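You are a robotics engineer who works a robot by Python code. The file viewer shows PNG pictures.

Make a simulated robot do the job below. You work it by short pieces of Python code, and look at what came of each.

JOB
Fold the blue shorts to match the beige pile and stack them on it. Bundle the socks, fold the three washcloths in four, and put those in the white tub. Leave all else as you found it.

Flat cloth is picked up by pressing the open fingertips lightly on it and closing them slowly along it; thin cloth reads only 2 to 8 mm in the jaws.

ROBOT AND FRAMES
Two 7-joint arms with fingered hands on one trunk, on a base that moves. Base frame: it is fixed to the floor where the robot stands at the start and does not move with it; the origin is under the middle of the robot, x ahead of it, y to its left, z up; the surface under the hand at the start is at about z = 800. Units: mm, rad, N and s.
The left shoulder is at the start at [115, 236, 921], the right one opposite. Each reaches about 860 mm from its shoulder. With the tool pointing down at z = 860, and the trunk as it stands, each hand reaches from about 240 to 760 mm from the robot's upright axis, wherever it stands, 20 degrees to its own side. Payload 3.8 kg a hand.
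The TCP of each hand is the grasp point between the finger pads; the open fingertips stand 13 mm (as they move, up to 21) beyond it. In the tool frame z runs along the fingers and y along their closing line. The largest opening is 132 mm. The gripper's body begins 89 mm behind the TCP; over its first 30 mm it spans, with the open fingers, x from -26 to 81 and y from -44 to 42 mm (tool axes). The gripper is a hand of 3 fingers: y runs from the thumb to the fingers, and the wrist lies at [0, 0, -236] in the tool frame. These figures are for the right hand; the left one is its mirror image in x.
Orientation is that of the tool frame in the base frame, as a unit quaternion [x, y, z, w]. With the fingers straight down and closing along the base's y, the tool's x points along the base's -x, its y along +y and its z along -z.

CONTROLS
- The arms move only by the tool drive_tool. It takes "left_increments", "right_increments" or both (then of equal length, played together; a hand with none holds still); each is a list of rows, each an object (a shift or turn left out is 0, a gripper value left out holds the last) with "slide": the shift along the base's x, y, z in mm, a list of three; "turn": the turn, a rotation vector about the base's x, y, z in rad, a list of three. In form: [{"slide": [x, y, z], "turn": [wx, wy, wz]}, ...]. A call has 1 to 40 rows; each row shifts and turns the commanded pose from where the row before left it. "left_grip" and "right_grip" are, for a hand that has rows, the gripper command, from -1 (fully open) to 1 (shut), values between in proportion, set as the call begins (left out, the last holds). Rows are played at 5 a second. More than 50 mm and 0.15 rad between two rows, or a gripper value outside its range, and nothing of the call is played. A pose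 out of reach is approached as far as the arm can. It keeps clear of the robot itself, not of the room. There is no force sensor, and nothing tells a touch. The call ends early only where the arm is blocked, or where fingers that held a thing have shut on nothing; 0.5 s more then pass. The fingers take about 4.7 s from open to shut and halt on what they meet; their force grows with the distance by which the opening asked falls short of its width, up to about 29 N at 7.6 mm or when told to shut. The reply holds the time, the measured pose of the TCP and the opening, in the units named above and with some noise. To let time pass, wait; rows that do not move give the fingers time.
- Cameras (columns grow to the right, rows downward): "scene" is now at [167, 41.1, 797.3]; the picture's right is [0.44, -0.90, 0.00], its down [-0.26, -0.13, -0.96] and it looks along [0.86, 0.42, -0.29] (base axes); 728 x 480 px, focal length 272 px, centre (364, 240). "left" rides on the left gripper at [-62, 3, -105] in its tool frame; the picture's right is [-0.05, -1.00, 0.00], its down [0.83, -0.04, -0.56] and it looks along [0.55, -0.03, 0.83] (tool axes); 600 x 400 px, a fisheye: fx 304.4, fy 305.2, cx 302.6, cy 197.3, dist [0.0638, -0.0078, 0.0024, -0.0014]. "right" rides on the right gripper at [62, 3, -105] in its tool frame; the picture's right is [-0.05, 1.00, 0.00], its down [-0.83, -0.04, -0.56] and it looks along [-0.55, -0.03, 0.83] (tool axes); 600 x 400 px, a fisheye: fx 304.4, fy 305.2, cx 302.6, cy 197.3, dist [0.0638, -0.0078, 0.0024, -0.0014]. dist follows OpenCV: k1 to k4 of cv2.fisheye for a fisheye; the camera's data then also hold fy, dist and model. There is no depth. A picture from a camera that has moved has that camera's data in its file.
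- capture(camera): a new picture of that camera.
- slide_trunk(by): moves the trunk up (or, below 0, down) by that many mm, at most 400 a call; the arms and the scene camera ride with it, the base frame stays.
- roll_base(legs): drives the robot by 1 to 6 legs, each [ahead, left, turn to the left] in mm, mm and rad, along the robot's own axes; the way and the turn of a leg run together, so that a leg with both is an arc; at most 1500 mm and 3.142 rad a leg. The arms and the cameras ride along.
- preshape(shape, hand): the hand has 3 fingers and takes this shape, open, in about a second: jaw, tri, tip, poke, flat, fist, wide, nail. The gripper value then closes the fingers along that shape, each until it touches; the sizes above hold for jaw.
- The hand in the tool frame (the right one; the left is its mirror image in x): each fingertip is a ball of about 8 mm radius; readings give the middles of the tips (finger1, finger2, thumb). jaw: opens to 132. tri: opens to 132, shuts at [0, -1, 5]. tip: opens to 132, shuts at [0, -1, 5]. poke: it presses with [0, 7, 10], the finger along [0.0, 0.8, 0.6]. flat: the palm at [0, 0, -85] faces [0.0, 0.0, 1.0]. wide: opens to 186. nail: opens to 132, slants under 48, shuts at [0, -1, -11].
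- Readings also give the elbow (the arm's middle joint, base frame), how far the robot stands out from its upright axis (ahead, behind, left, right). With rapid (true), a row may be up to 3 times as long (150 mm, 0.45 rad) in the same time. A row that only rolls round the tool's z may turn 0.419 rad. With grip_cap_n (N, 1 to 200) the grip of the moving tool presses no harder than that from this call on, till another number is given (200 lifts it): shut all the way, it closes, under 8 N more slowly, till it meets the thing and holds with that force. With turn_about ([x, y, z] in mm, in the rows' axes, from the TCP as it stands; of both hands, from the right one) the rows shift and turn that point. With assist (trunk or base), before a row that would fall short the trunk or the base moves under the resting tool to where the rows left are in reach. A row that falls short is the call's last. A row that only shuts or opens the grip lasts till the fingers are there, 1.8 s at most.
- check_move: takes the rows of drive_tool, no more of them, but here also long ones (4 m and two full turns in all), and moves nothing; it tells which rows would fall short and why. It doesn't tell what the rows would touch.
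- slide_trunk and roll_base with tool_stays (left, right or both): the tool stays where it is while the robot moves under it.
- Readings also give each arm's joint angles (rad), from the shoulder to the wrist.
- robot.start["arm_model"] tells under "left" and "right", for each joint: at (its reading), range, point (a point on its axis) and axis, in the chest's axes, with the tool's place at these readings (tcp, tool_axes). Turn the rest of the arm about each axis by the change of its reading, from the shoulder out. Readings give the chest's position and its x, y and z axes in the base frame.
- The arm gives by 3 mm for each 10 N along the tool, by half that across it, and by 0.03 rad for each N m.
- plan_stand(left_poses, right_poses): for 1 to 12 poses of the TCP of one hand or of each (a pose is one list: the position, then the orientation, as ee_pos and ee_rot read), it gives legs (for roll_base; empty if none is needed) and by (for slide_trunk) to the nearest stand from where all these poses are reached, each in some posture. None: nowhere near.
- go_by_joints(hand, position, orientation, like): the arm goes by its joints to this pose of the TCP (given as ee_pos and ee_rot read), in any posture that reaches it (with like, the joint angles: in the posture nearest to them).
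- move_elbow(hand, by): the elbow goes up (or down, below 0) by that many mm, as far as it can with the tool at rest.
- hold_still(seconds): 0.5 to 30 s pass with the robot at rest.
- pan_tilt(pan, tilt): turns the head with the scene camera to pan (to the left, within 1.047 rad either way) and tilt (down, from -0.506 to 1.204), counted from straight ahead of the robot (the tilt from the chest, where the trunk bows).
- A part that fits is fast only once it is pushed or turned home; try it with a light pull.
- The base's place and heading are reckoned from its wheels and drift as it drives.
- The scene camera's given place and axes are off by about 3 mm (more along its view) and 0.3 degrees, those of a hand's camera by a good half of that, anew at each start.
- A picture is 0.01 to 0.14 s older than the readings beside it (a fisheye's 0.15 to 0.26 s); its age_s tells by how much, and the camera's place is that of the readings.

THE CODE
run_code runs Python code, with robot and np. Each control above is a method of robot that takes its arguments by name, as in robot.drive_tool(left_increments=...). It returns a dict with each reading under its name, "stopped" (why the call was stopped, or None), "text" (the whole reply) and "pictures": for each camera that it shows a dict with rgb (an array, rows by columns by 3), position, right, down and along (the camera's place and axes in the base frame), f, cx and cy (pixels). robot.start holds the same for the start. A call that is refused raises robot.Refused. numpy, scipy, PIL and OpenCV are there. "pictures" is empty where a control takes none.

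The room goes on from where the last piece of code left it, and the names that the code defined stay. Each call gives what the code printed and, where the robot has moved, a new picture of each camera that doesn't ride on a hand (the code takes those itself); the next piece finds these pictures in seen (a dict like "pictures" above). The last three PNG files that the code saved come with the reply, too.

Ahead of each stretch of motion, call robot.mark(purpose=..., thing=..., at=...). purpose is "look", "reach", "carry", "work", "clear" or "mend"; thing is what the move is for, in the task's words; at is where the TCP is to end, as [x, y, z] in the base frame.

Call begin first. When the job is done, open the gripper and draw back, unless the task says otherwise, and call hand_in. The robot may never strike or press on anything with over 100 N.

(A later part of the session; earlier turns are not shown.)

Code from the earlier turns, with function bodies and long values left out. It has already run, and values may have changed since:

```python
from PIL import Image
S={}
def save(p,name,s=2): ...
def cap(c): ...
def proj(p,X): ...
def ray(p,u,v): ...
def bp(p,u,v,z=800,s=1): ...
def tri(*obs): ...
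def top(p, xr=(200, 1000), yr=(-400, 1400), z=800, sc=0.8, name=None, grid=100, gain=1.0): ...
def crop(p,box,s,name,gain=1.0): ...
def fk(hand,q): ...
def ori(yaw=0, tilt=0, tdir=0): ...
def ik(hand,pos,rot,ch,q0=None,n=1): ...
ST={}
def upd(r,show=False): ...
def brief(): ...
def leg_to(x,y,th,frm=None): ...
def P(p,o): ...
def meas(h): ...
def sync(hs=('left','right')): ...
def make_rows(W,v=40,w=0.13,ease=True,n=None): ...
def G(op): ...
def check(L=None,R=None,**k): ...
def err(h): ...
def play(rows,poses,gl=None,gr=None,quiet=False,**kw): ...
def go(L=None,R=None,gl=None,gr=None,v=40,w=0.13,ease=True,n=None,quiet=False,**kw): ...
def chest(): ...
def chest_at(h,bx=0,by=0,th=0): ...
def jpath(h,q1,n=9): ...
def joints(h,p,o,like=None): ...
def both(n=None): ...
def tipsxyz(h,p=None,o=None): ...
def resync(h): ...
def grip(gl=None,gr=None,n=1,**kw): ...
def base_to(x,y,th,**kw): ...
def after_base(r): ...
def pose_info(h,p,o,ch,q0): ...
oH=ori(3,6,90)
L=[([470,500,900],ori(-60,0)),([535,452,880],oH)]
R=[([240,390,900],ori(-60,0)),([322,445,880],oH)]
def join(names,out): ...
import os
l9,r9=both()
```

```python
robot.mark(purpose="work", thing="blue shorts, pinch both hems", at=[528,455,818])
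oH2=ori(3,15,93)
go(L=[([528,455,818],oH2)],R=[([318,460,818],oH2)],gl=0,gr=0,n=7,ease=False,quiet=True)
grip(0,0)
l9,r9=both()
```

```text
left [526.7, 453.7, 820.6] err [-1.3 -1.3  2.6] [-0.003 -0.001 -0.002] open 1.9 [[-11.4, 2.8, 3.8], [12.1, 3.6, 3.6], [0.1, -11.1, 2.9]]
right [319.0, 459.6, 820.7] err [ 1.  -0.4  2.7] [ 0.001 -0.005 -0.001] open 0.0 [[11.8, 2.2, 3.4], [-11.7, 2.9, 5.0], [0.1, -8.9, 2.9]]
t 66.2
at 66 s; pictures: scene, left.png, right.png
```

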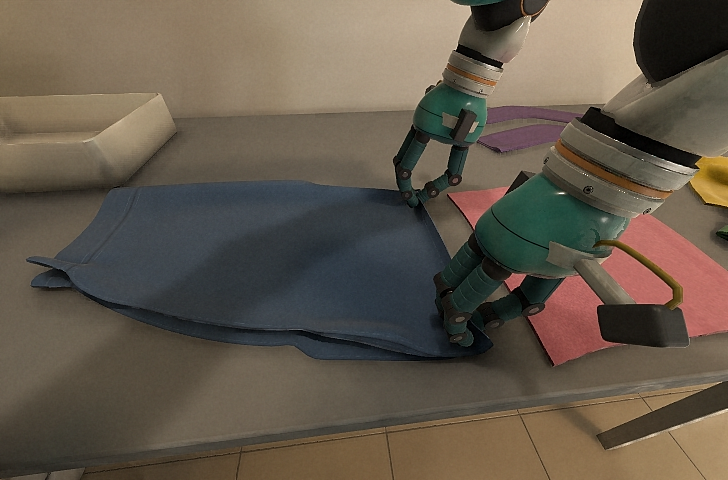

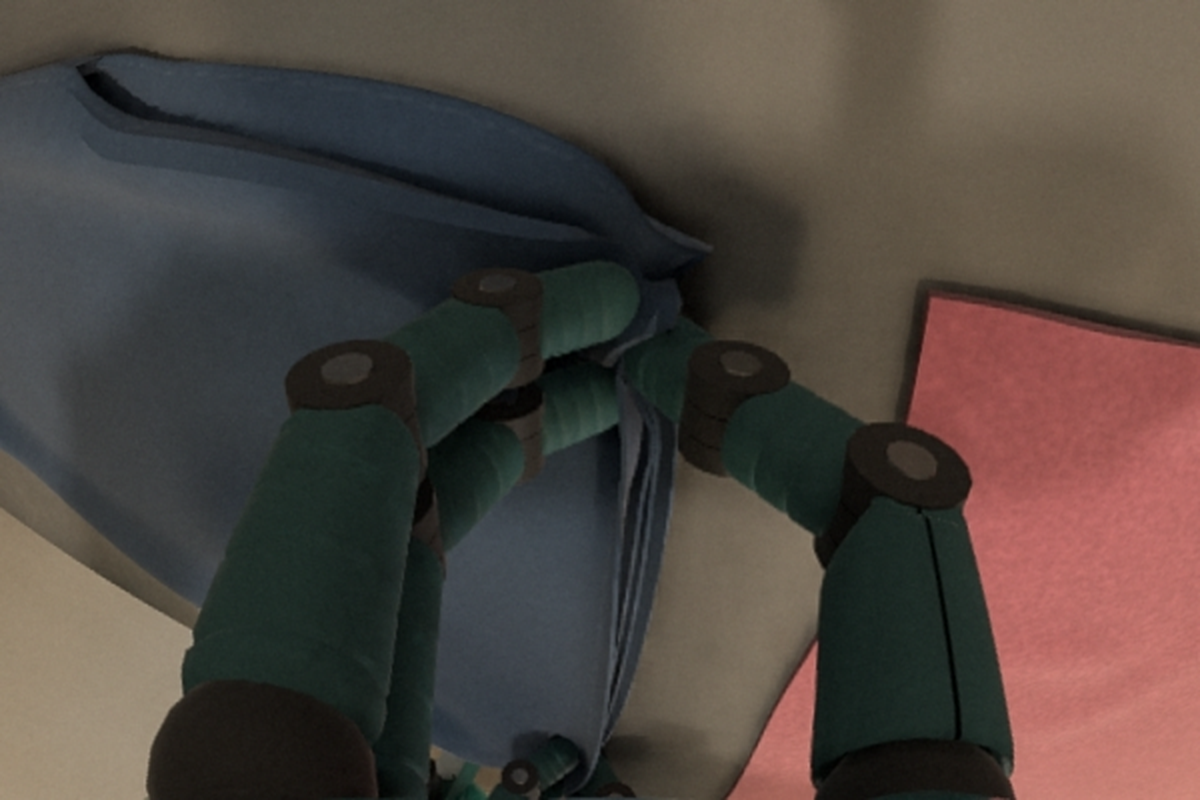

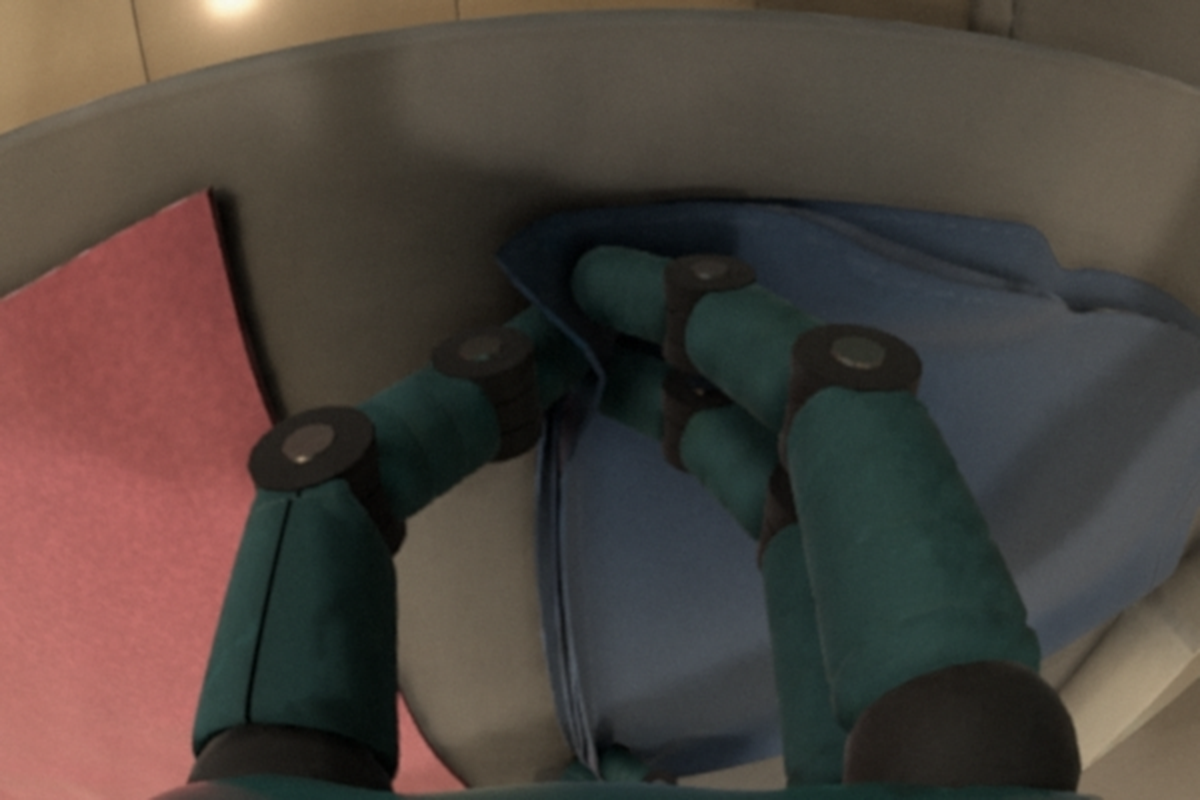

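```python
robot.mark(purpose="work", thing="fold the blue shorts across", at=[515,715,950])
L=[([527,468,850],ori(3,13,93)),([523,545,948],ori(3,0,93))]
R=[([318,468,850],ori(3,13,93)),([314,537,948],ori(3,0,93))]
check(L=L,R=R,v=22)
go(L=L,R=R,v=22)
l9,r9=both()
```

```text
9 rows: every row is in reach
left fingertips at the last pose, as now bent (base frame): [[535.0, 549.0, 944.0], [511.0, 547.0, 944.0], [524.0, 534.0, 945.0]]
right fingertips at the last pose, as now bent (base frame): [[302.0, 538.0, 944.0], [326.0, 541.0, 943.0], [315.0, 528.0, 945.0]]
left [523.0, 544.7, 948.9] err [ 0.  -0.3  0.9] [ 0.    -0.004 -0.   ] open 1.4 tips [[-11.5, 3.0, 3.0], [12.1, 2.3, 3.1], [0.3, -9.8, 2.9]] q [1.845, 0.969, -1.789, 1.648, -1.288, 1.196, -0.099]
right [313.9, 537.1, 948.6] err [-0.1  0.1  0.6] [ 0.004 -0.004  0.004] open 0.0 tips [[11.8, 2.2, 3.4], [-12.4, 2.1, 5.0], [0.1, -7.3, 1.3]] q [2.082, 0.408, -1.721, 1.876, 1.862, -1.063, -0.333]
t 68.4 trunk [-482.0, 0.0]
at 69 s; pictures: scene, left.png, right.png
```

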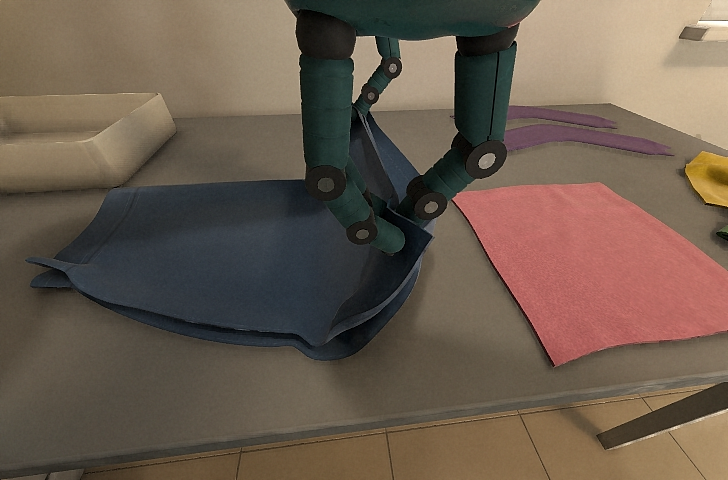

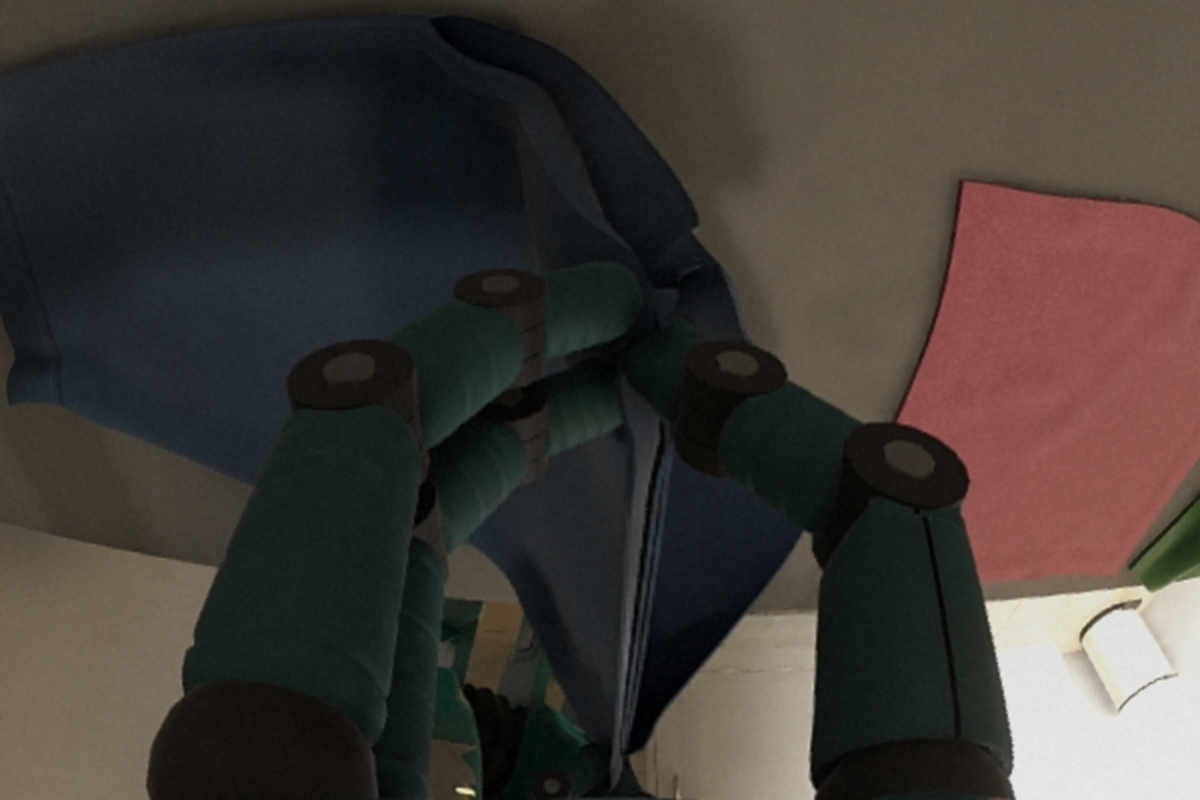

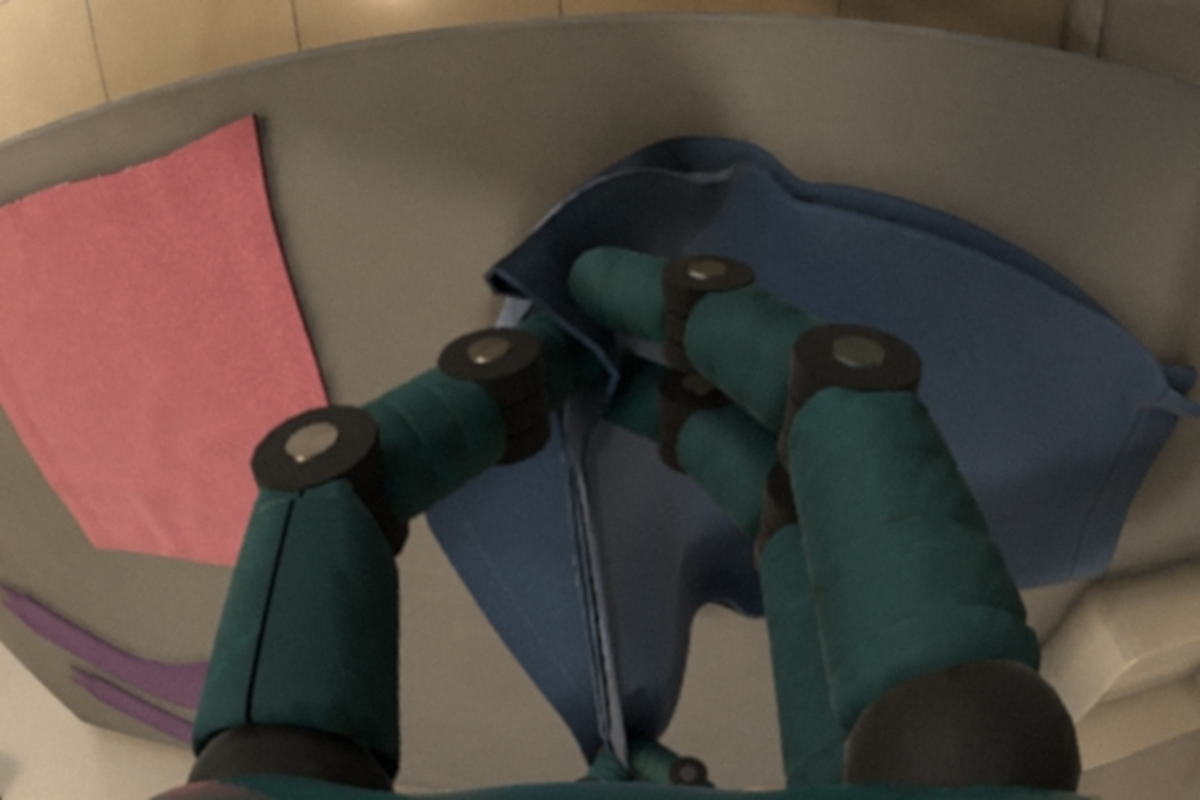

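```python
bx,by,bt=ST['robot x, y, heading']
base_to(bx-6,by+175,bt)
L=[([512,780,900],ori(3,-12,93)),([510,826,836],ori(3,-22,93))]
R=[([303,770,900],ori(3,-12,93)),([301,814,836],ori(3,-22,93))]
r=check(L=L,R=R,v=20)
```

```text
left [515.8, 721.0, 947.9] [-0.026, 1.0, 0.001, 0.002] open 1.4 q [1.843, 0.967, -1.789, 1.646, -1.288, 1.196, -0.099] elbow [443.9, 993.0, 1286.1]
right [307.2, 712.8, 947.9] [-0.028, 1.0, 0.003, 0.002] open 0.0 q [2.08, 0.408, -1.723, 1.876, 1.861, -1.063, -0.335] elbow [206.1, 465.9, 1319.7]
t 71.0 base [4.2, 788.2, -0.462] trunk [-481.0, 0.0]
10 rows: every row is in reach
left fingertips at the last pose, as now bent (base frame): [[522.0, 828.0, 833.0], [498.0, 826.0, 832.0], [511.0, 816.0, 837.0]]
right fingertips at the last pose, as now bent (base frame): [[289.0, 814.0, 832.0], [313.0, 815.0, 831.0], [301.0, 807.0, 837.0]]
at 71 s; pictures: scene
```

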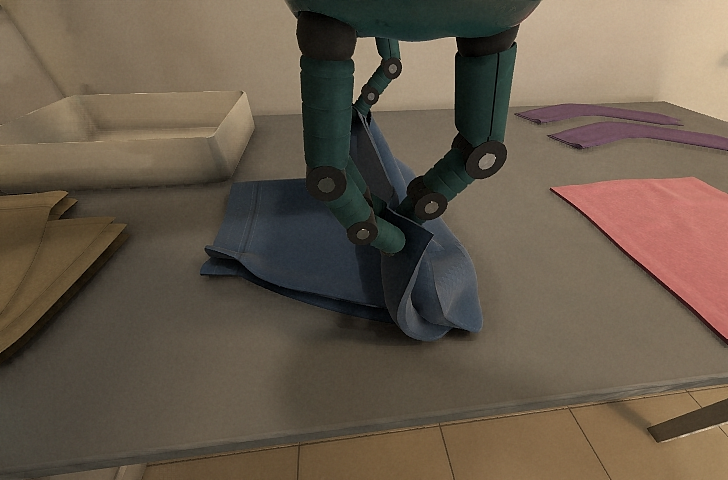

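```python
l9,r9=both(); crop(seen['scene'],(180,90,520,360),4,'c1',1.8)
print(bp(seen['scene'],200,274,808),bp(seen['scene'],233,181,812))
```

```text
[396.24005268 904.04651717 808.        ] [594.75717363 921.39711855 812.        ]
at 71 s; pictures: left.png, right.png, c1.png
```

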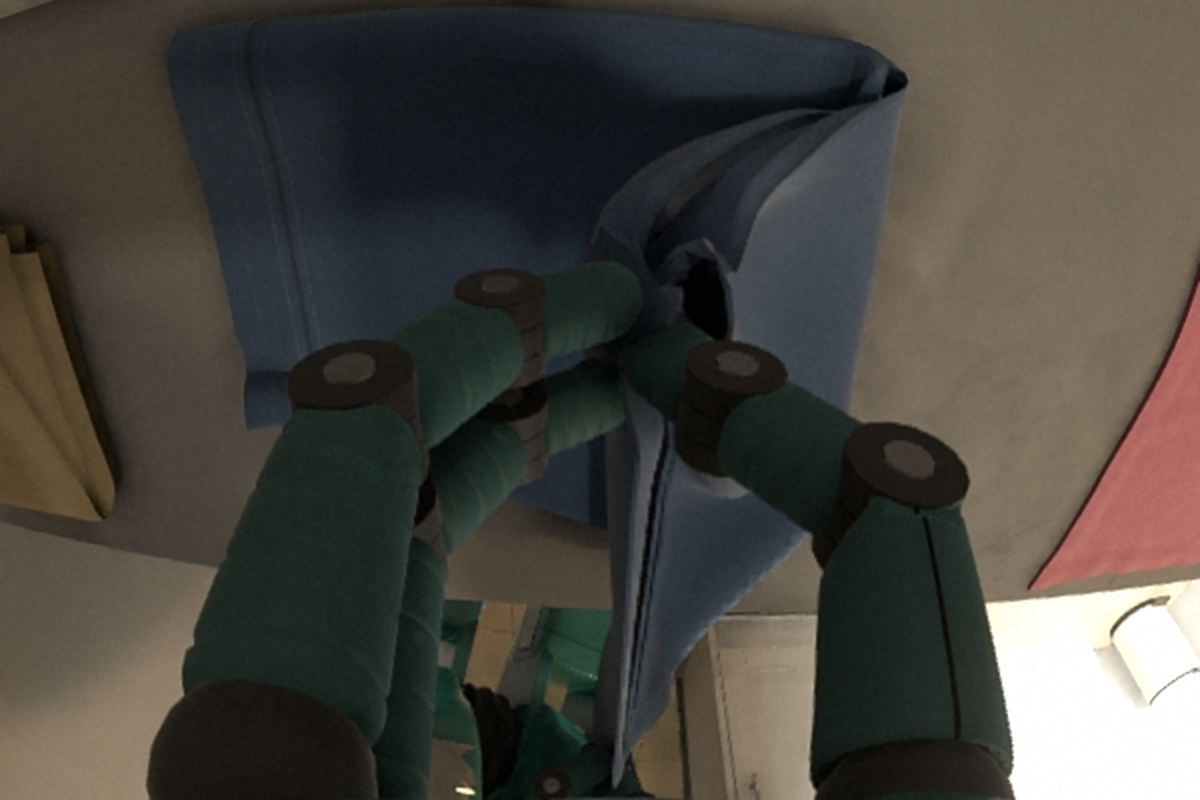

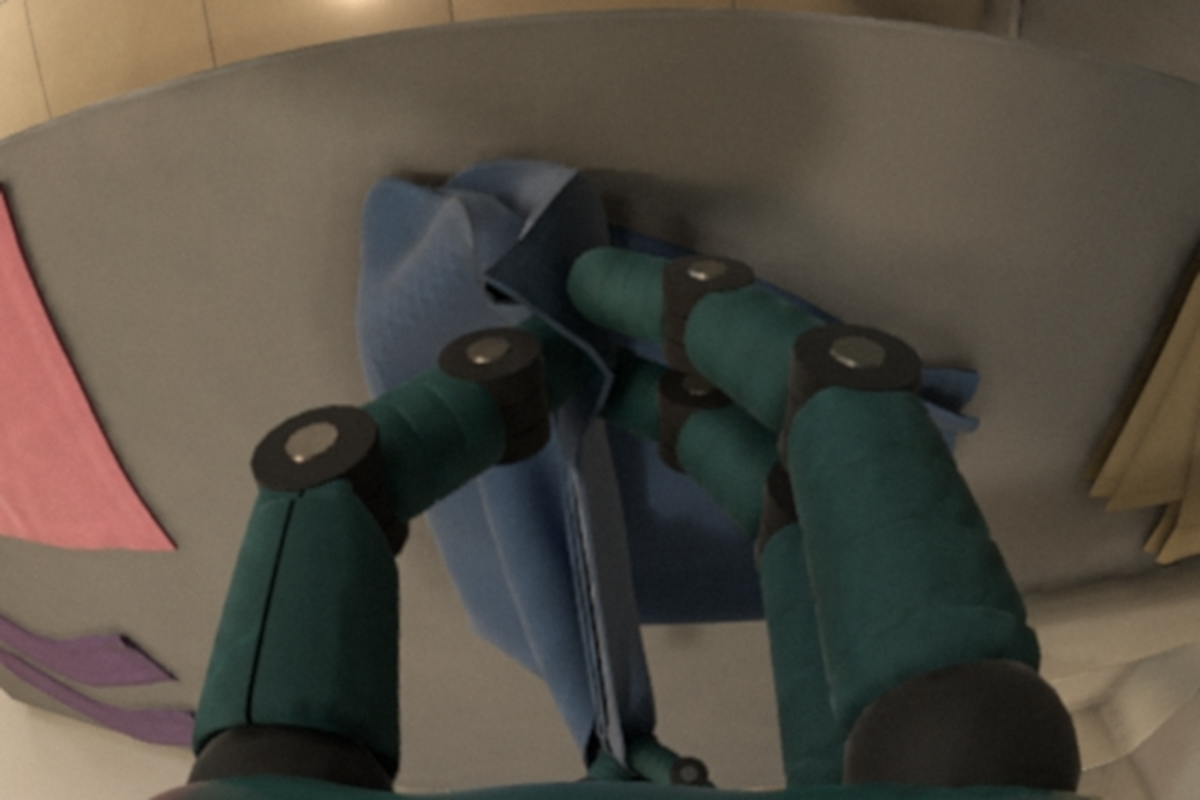

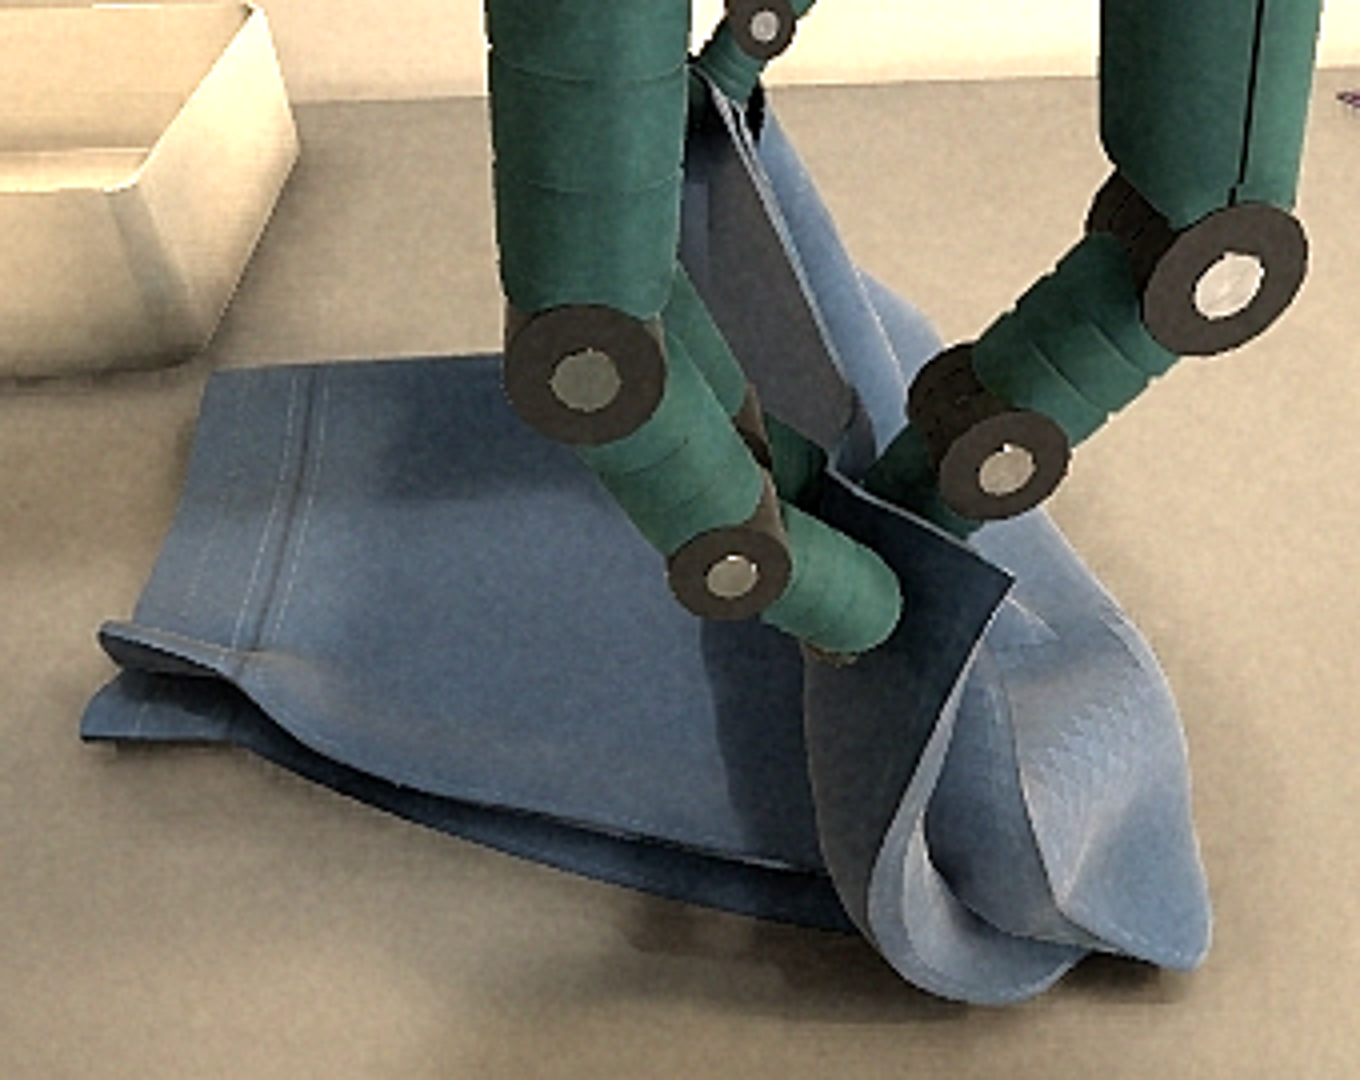

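```python
go(L=L,R=R,v=20)
l9,r9=both()
```

```text
left [509.6, 826.7, 836.4] err [-0.4  0.7  0.4] [-0.003  0.002  0.002] open 1.4 tips [[-12.4, 2.5, 2.8], [12.1, 2.3, 3.1], [0.3, -9.8, 2.9]] q [1.457, 1.374, -1.82, 1.915, -1.48, 0.585, -0.318]
right [300.8, 814.9, 836.2] err [-0.2  0.9  0.2] [-0.004 -0.003 -0.003] open 0.0 tips [[11.8, 2.2, 3.4], [-12.4, 2.1, 5.0], [0.1, -7.3, 1.3]] q [2.075, -0.305, -1.847, 1.302, 1.861, -1.293, -0.19]
t 73.6 trunk [-481.0, 0.0]
at 74 s; pictures: scene, left.png, right.png
```

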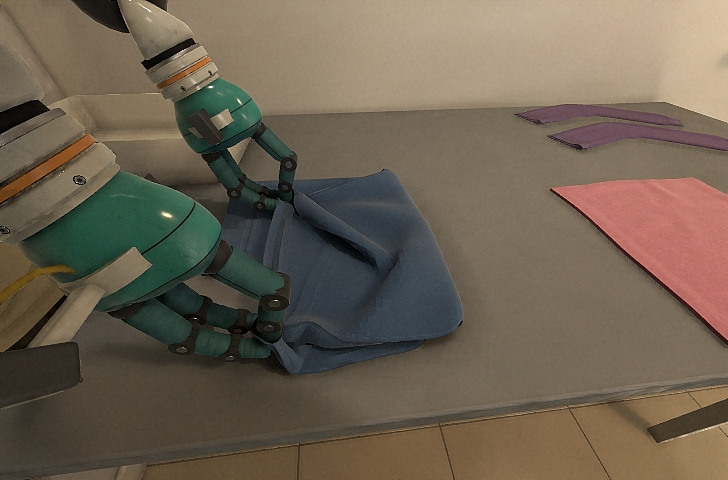

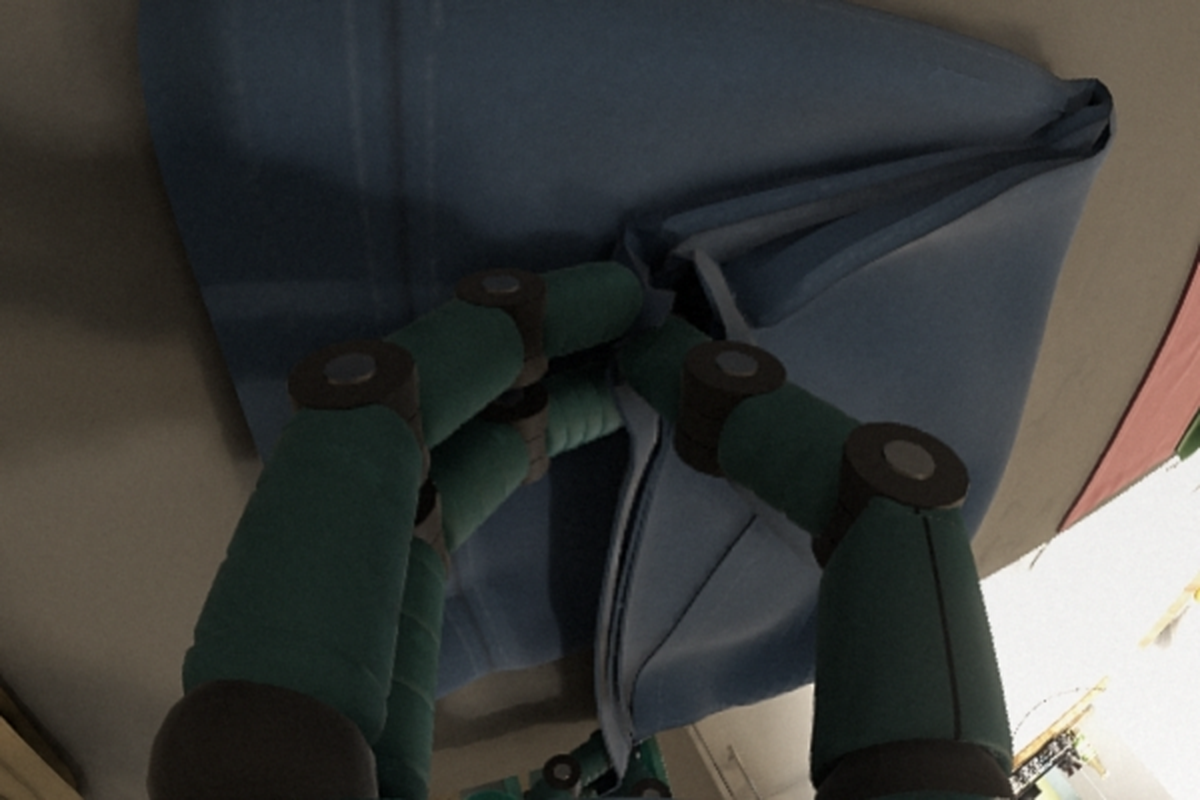

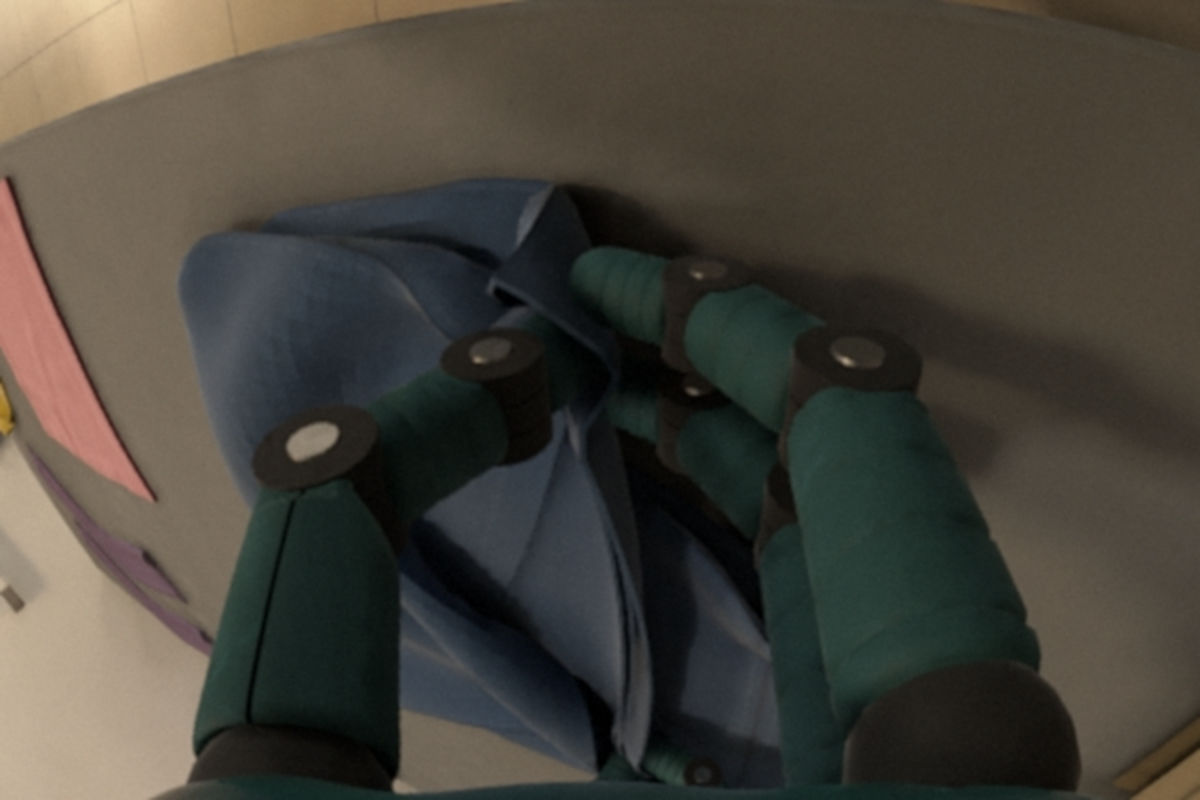

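```python
e=seen['scene']; crop(e,(200,150,490,390),4,'c1',1.9)
top(e,xr=(230,650),yr=(560,960),z=818,sc=2.4,grid=50,name='t1',gain=1.7)
print(bp(l9,1110,110,815,2),bp(r9,182,280,818,2),bp(e,463,320,815),bp(e,392,172,822))
```

```text
[587.53333077 614.01470368 815.        ] [312.27471025 632.11303913 818.        ] [315.23040489 626.81145728 815.        ] [590.54624595 656.92886696 822.        ]
at 74 s; pictures: c1.png, t1.png
```

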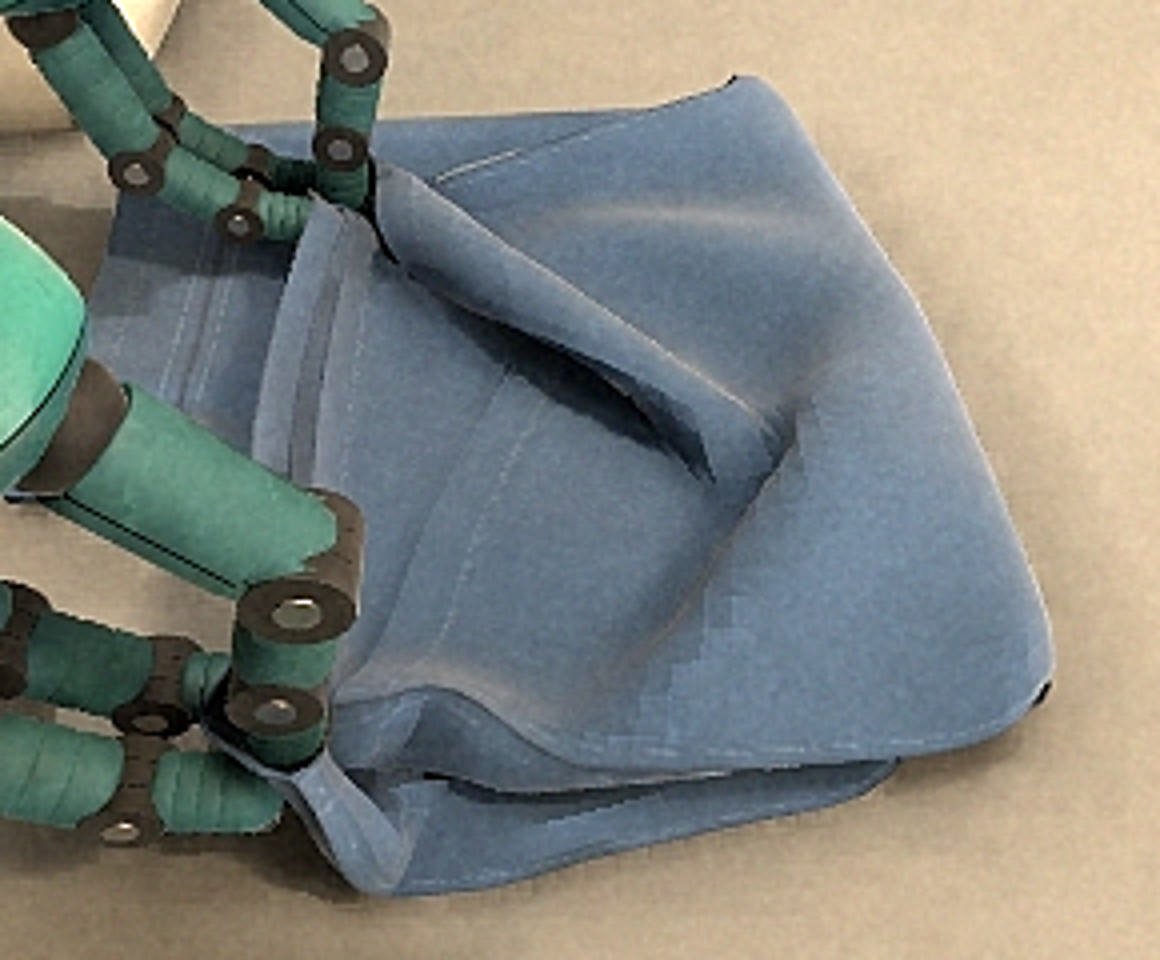

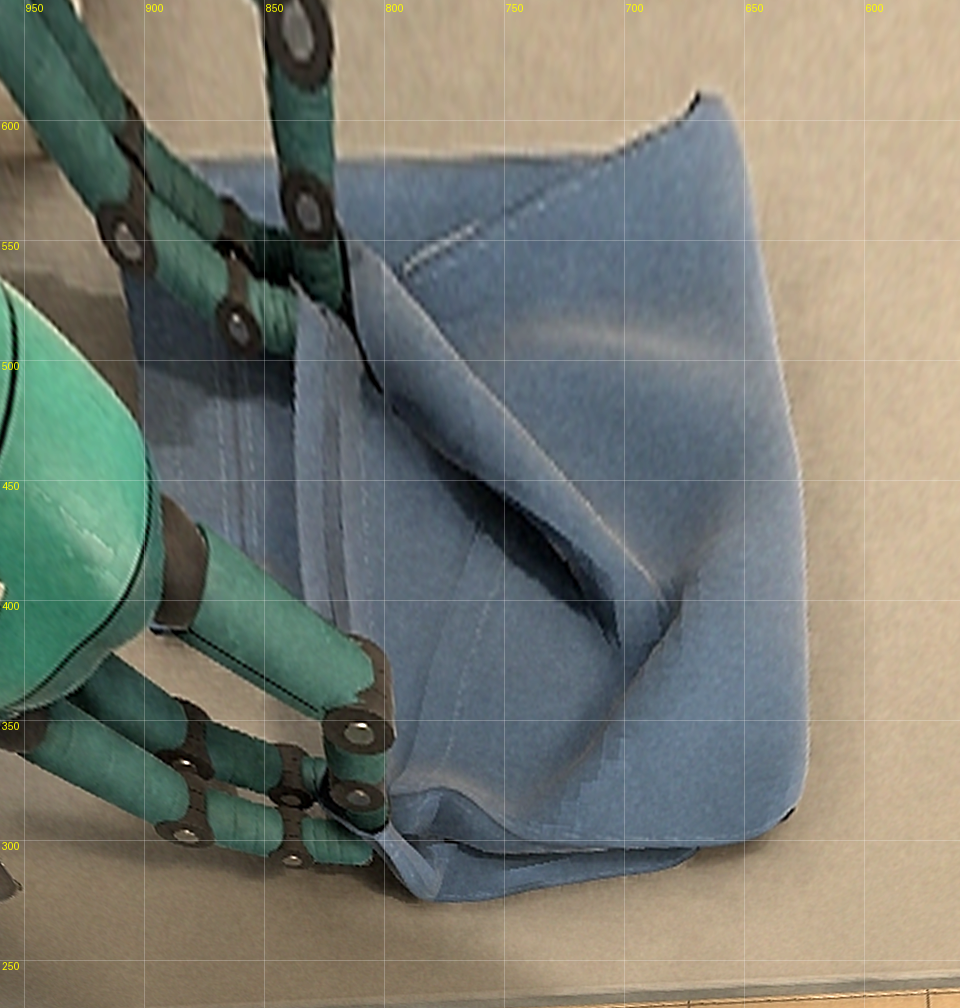

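```python
robot.mark(purpose="clear", thing="blue shorts", at=[500,850,900])
L=[([510,836,838],ori(3,-14,93)),([509,858,836],ori(3,0,93)),([508,866,850],ori(3,0,93)),([510,835,910],ori(3,0,93))]
R=[([301,824,836],ori(3,-14,93)),([300,848,832],ori(3,0,93)),([302,856,850],ori(3,0,93)),([345,815,910],ori(3,0,93))]
check(L=L,R=R,v=9,w=0.07)
go(L=L,R=R,gl=44,gr=44,v=9,w=0.07)
l9,r9=both()
```

```text
20 rows: every row is in reach
left fingertips at the last pose, as now bent (base frame): [[522.0, 838.0, 907.0], [498.0, 837.0, 906.0], [510.0, 825.0, 907.0]]
right fingertips at the last pose, as now bent (base frame): [[333.0, 817.0, 906.0], [357.0, 818.0, 905.0], [345.0, 809.0, 908.0]]
left [509.5, 835.9, 910.4] err [-0.5  0.9  0.4] [0.002 0.    0.002] open 43.0 tips [[-11.7, 29.5, 5.4], [11.9, 30.3, 4.6], [-0.5, -31.0, 3.3]] q [1.745, 1.264, -1.843, 1.895, -1.424, 1.108, -0.147]
right [345.1, 815.7, 910.0] err [0.1 0.7 0. ] [-0.006  0.002  0.002] open 45.4 tips [[12.1, 30.1, 4.5], [-12.3, 30.1, 4.7], [-0.3, -30.4, 3.9]] q [2.032, 0.047, -1.681, 1.473, 1.881, -1.127, -0.361]
t 78.2 trunk [-481.0, 0.0]
at 78 s; pictures: scene, left.png, right.png
```

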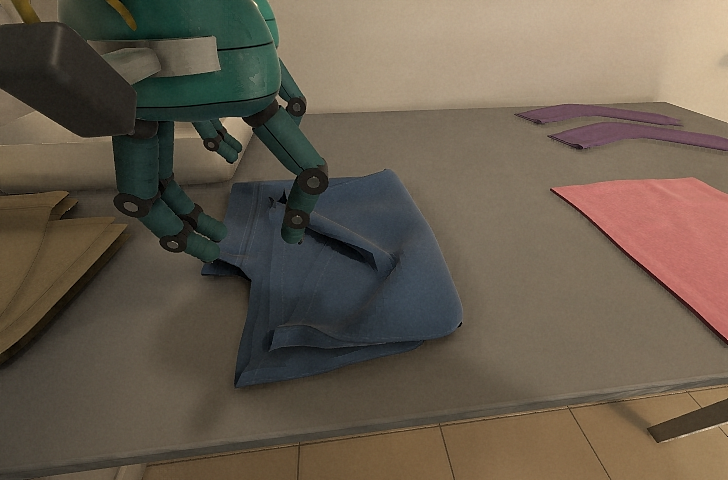

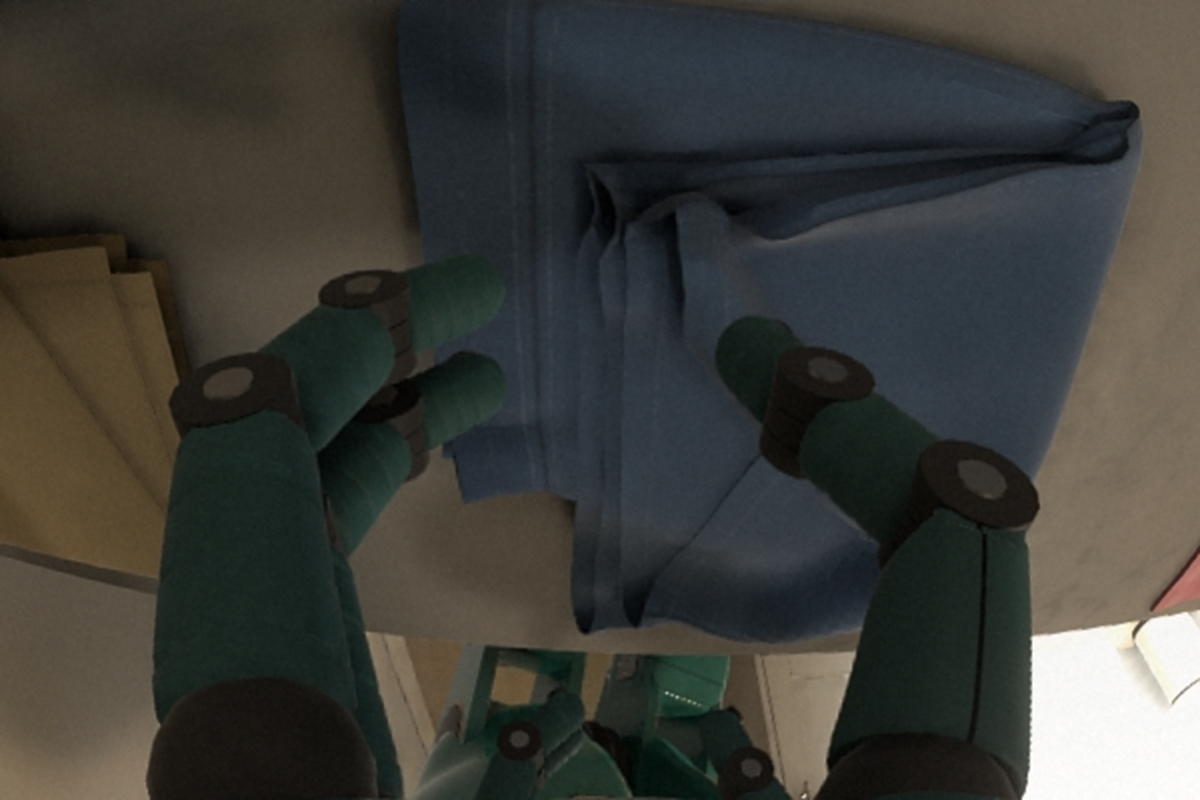

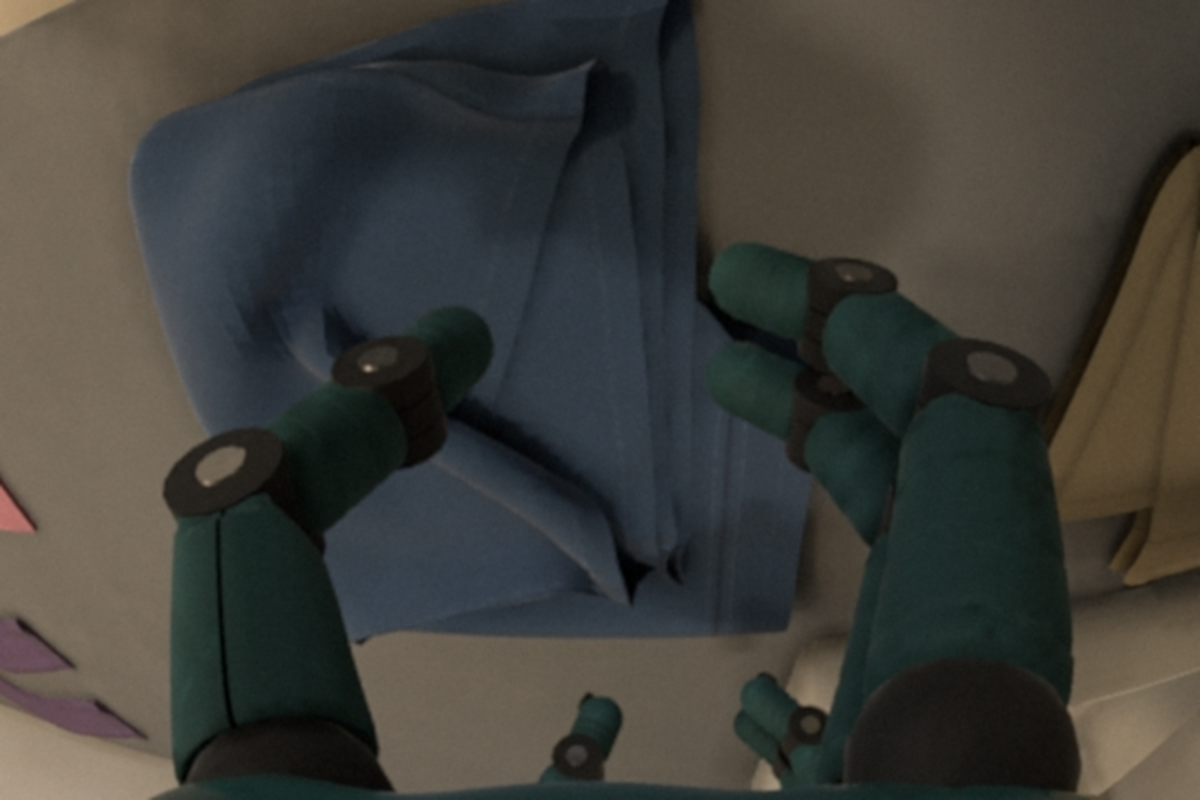

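```python
e=seen['scene']
top(r9,xr=(230,630),yr=(590,930),z=818,sc=2,grid=50,name='t1',gain=2.0)
top(e,xr=(230,630),yr=(590,930),z=818,sc=2,grid=50,name='t2',gain=1.8)
join(['t1','t2'],'j'); os.remove('t1.png'); os.remove('t2.png')
crop(e,(190,150,490,400),4,'c1',1.9)
print('hem corner outer leg',tri((e,269,351),(r9,596,61,2)),'inner leg',tri((e,235,388),(l9,584,633,2)))
print('pleat end',tri((e,379,271),(r9,330,345,2)),'pleat start',tri((r9,630,603,2),(l9,690,193,2)))
print('crotch corner',tri((e,385,169),(l9,1128,101,2),(r9,358,642,2)))
```

```text
hem corner outer leg (array([294. , 809.3, 815.8]), [3.3, 3.3]) inner leg (array([269.2, 825.5, 812.6]), [3.7, 3.7])
pleat end (array([399.8, 697.4, 796.4]), [2.0, 2.0]) pleat start (array([524.9, 819.2, 832.9]), [8.3, 8.3])
crotch corner (array([588.2, 666.8, 827.9]), [2.8, 6.9, 6.4])
at 78 s; pictures: j.png, c1.png
```

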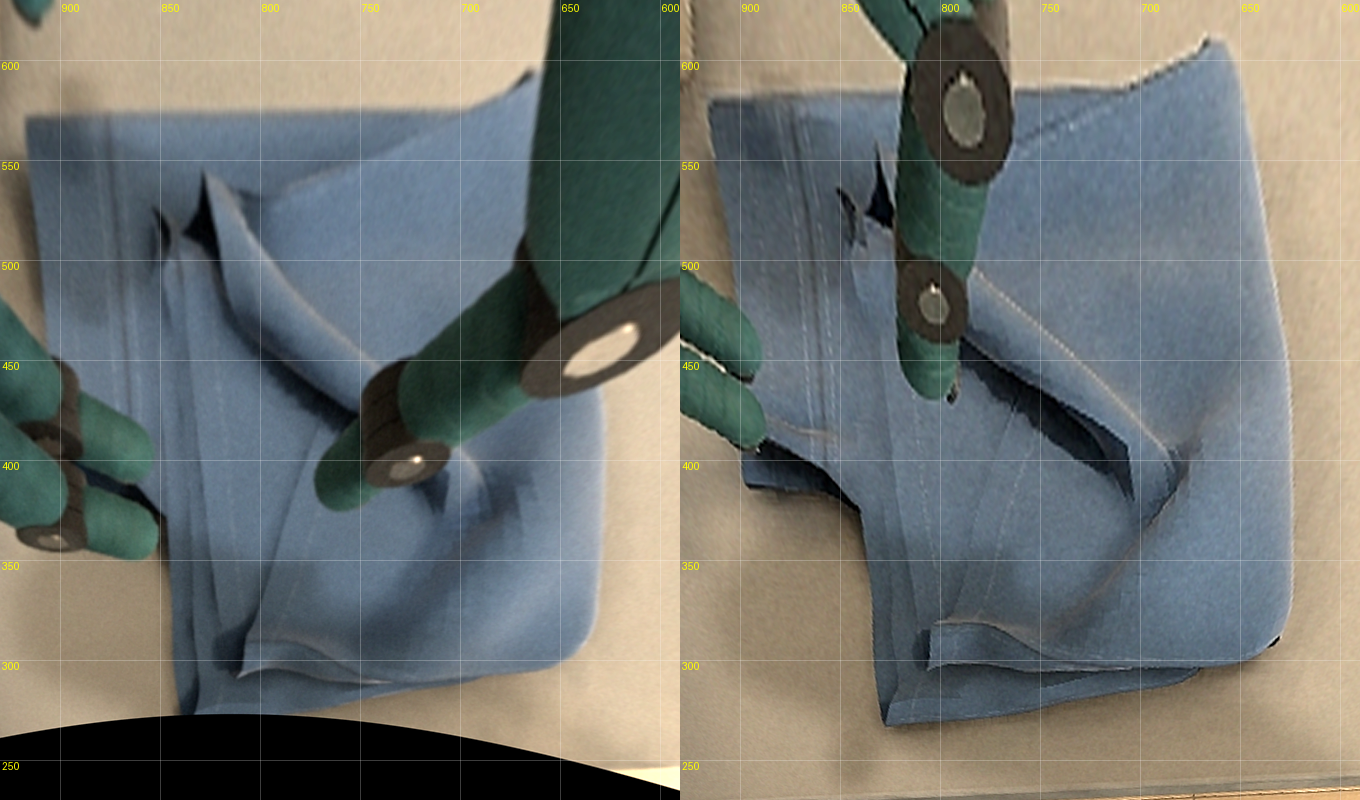

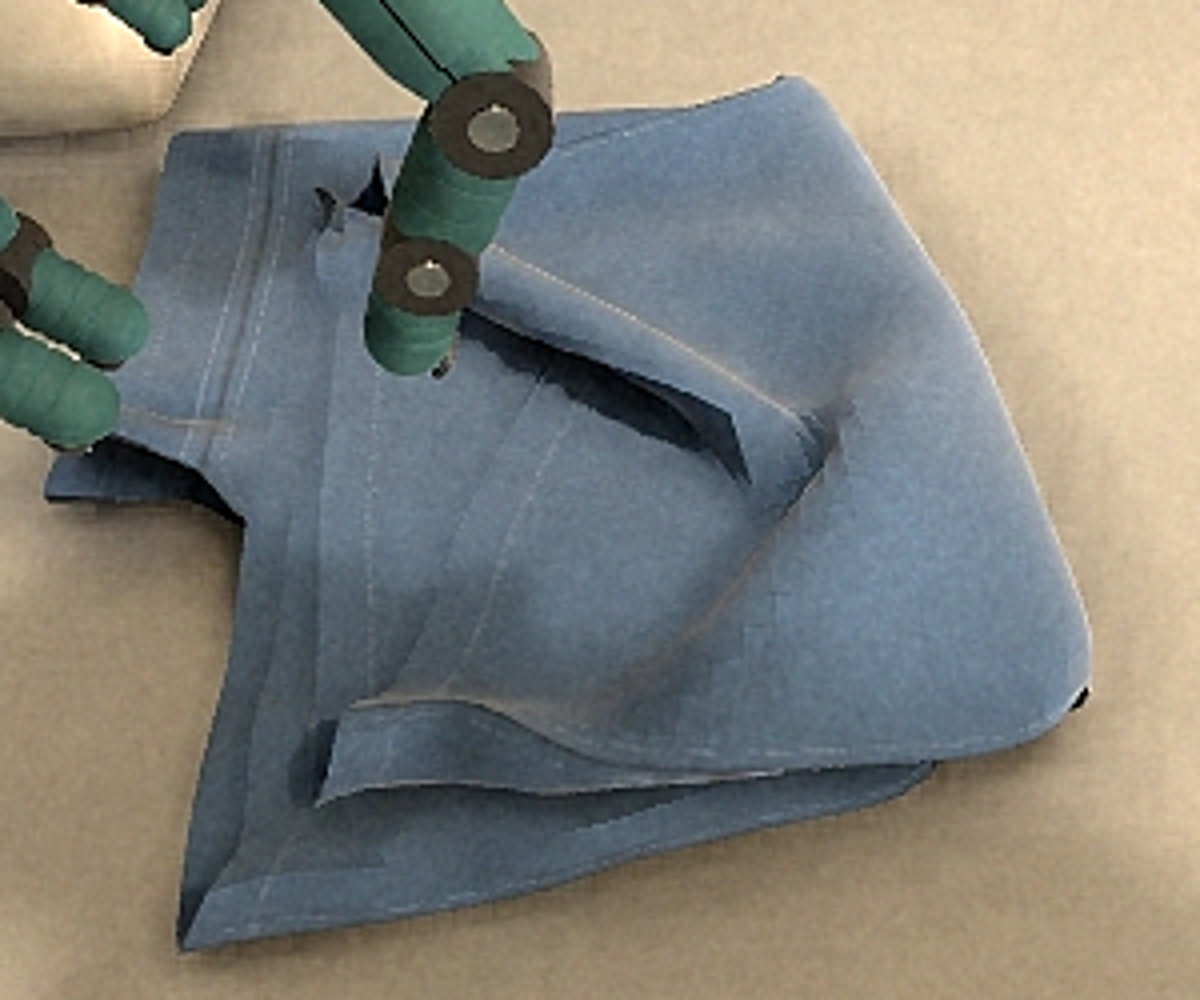

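```python
robot.mark(purpose="mend", thing="blue shorts, smooth the pleat", at=[352,800,826])
go(R=[([378,748,860],None),([381,741,826],None)],gr=14,v=16)
```

```text
right [380.9, 742.3, 826.5] err [-0.1  1.3  0.5] [-0.004 -0.    -0.   ] open 14.4 tips [[11.5, 15.3, 4.7], [-12.4, 13.6, 5.1], [0.1, -16.3, 3.6]] q [1.845, 0.103, -1.826, 1.389, 1.777, -1.028, -0.511]
t 80.6 trunk [-481.0, 0.0]
at 81 s; pictures: scene
```

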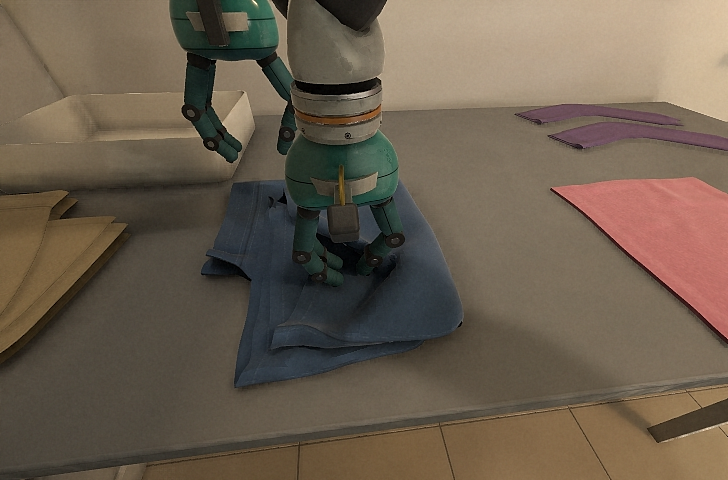

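```python
go(R=[([380,743,823],None),([368,768,823],None),([356,792,822],None)],v=8)
l9,r9=both()
```

```text
right [357.3, 791.2, 823.6] err [ 1.3 -0.8  1.6] [-0.008 -0.002 -0.002] open 13.4 tips [[11.5, 15.8, 6.7], [-12.4, 13.6, 5.1], [0.1, -16.3, 3.6]] q [1.878, -0.005, -1.815, 1.391, 1.768, -1.025, -0.391]
t 82.8 trunk [-481.0, 0.0]
at 83 s; pictures: scene, left.png, right.png
```

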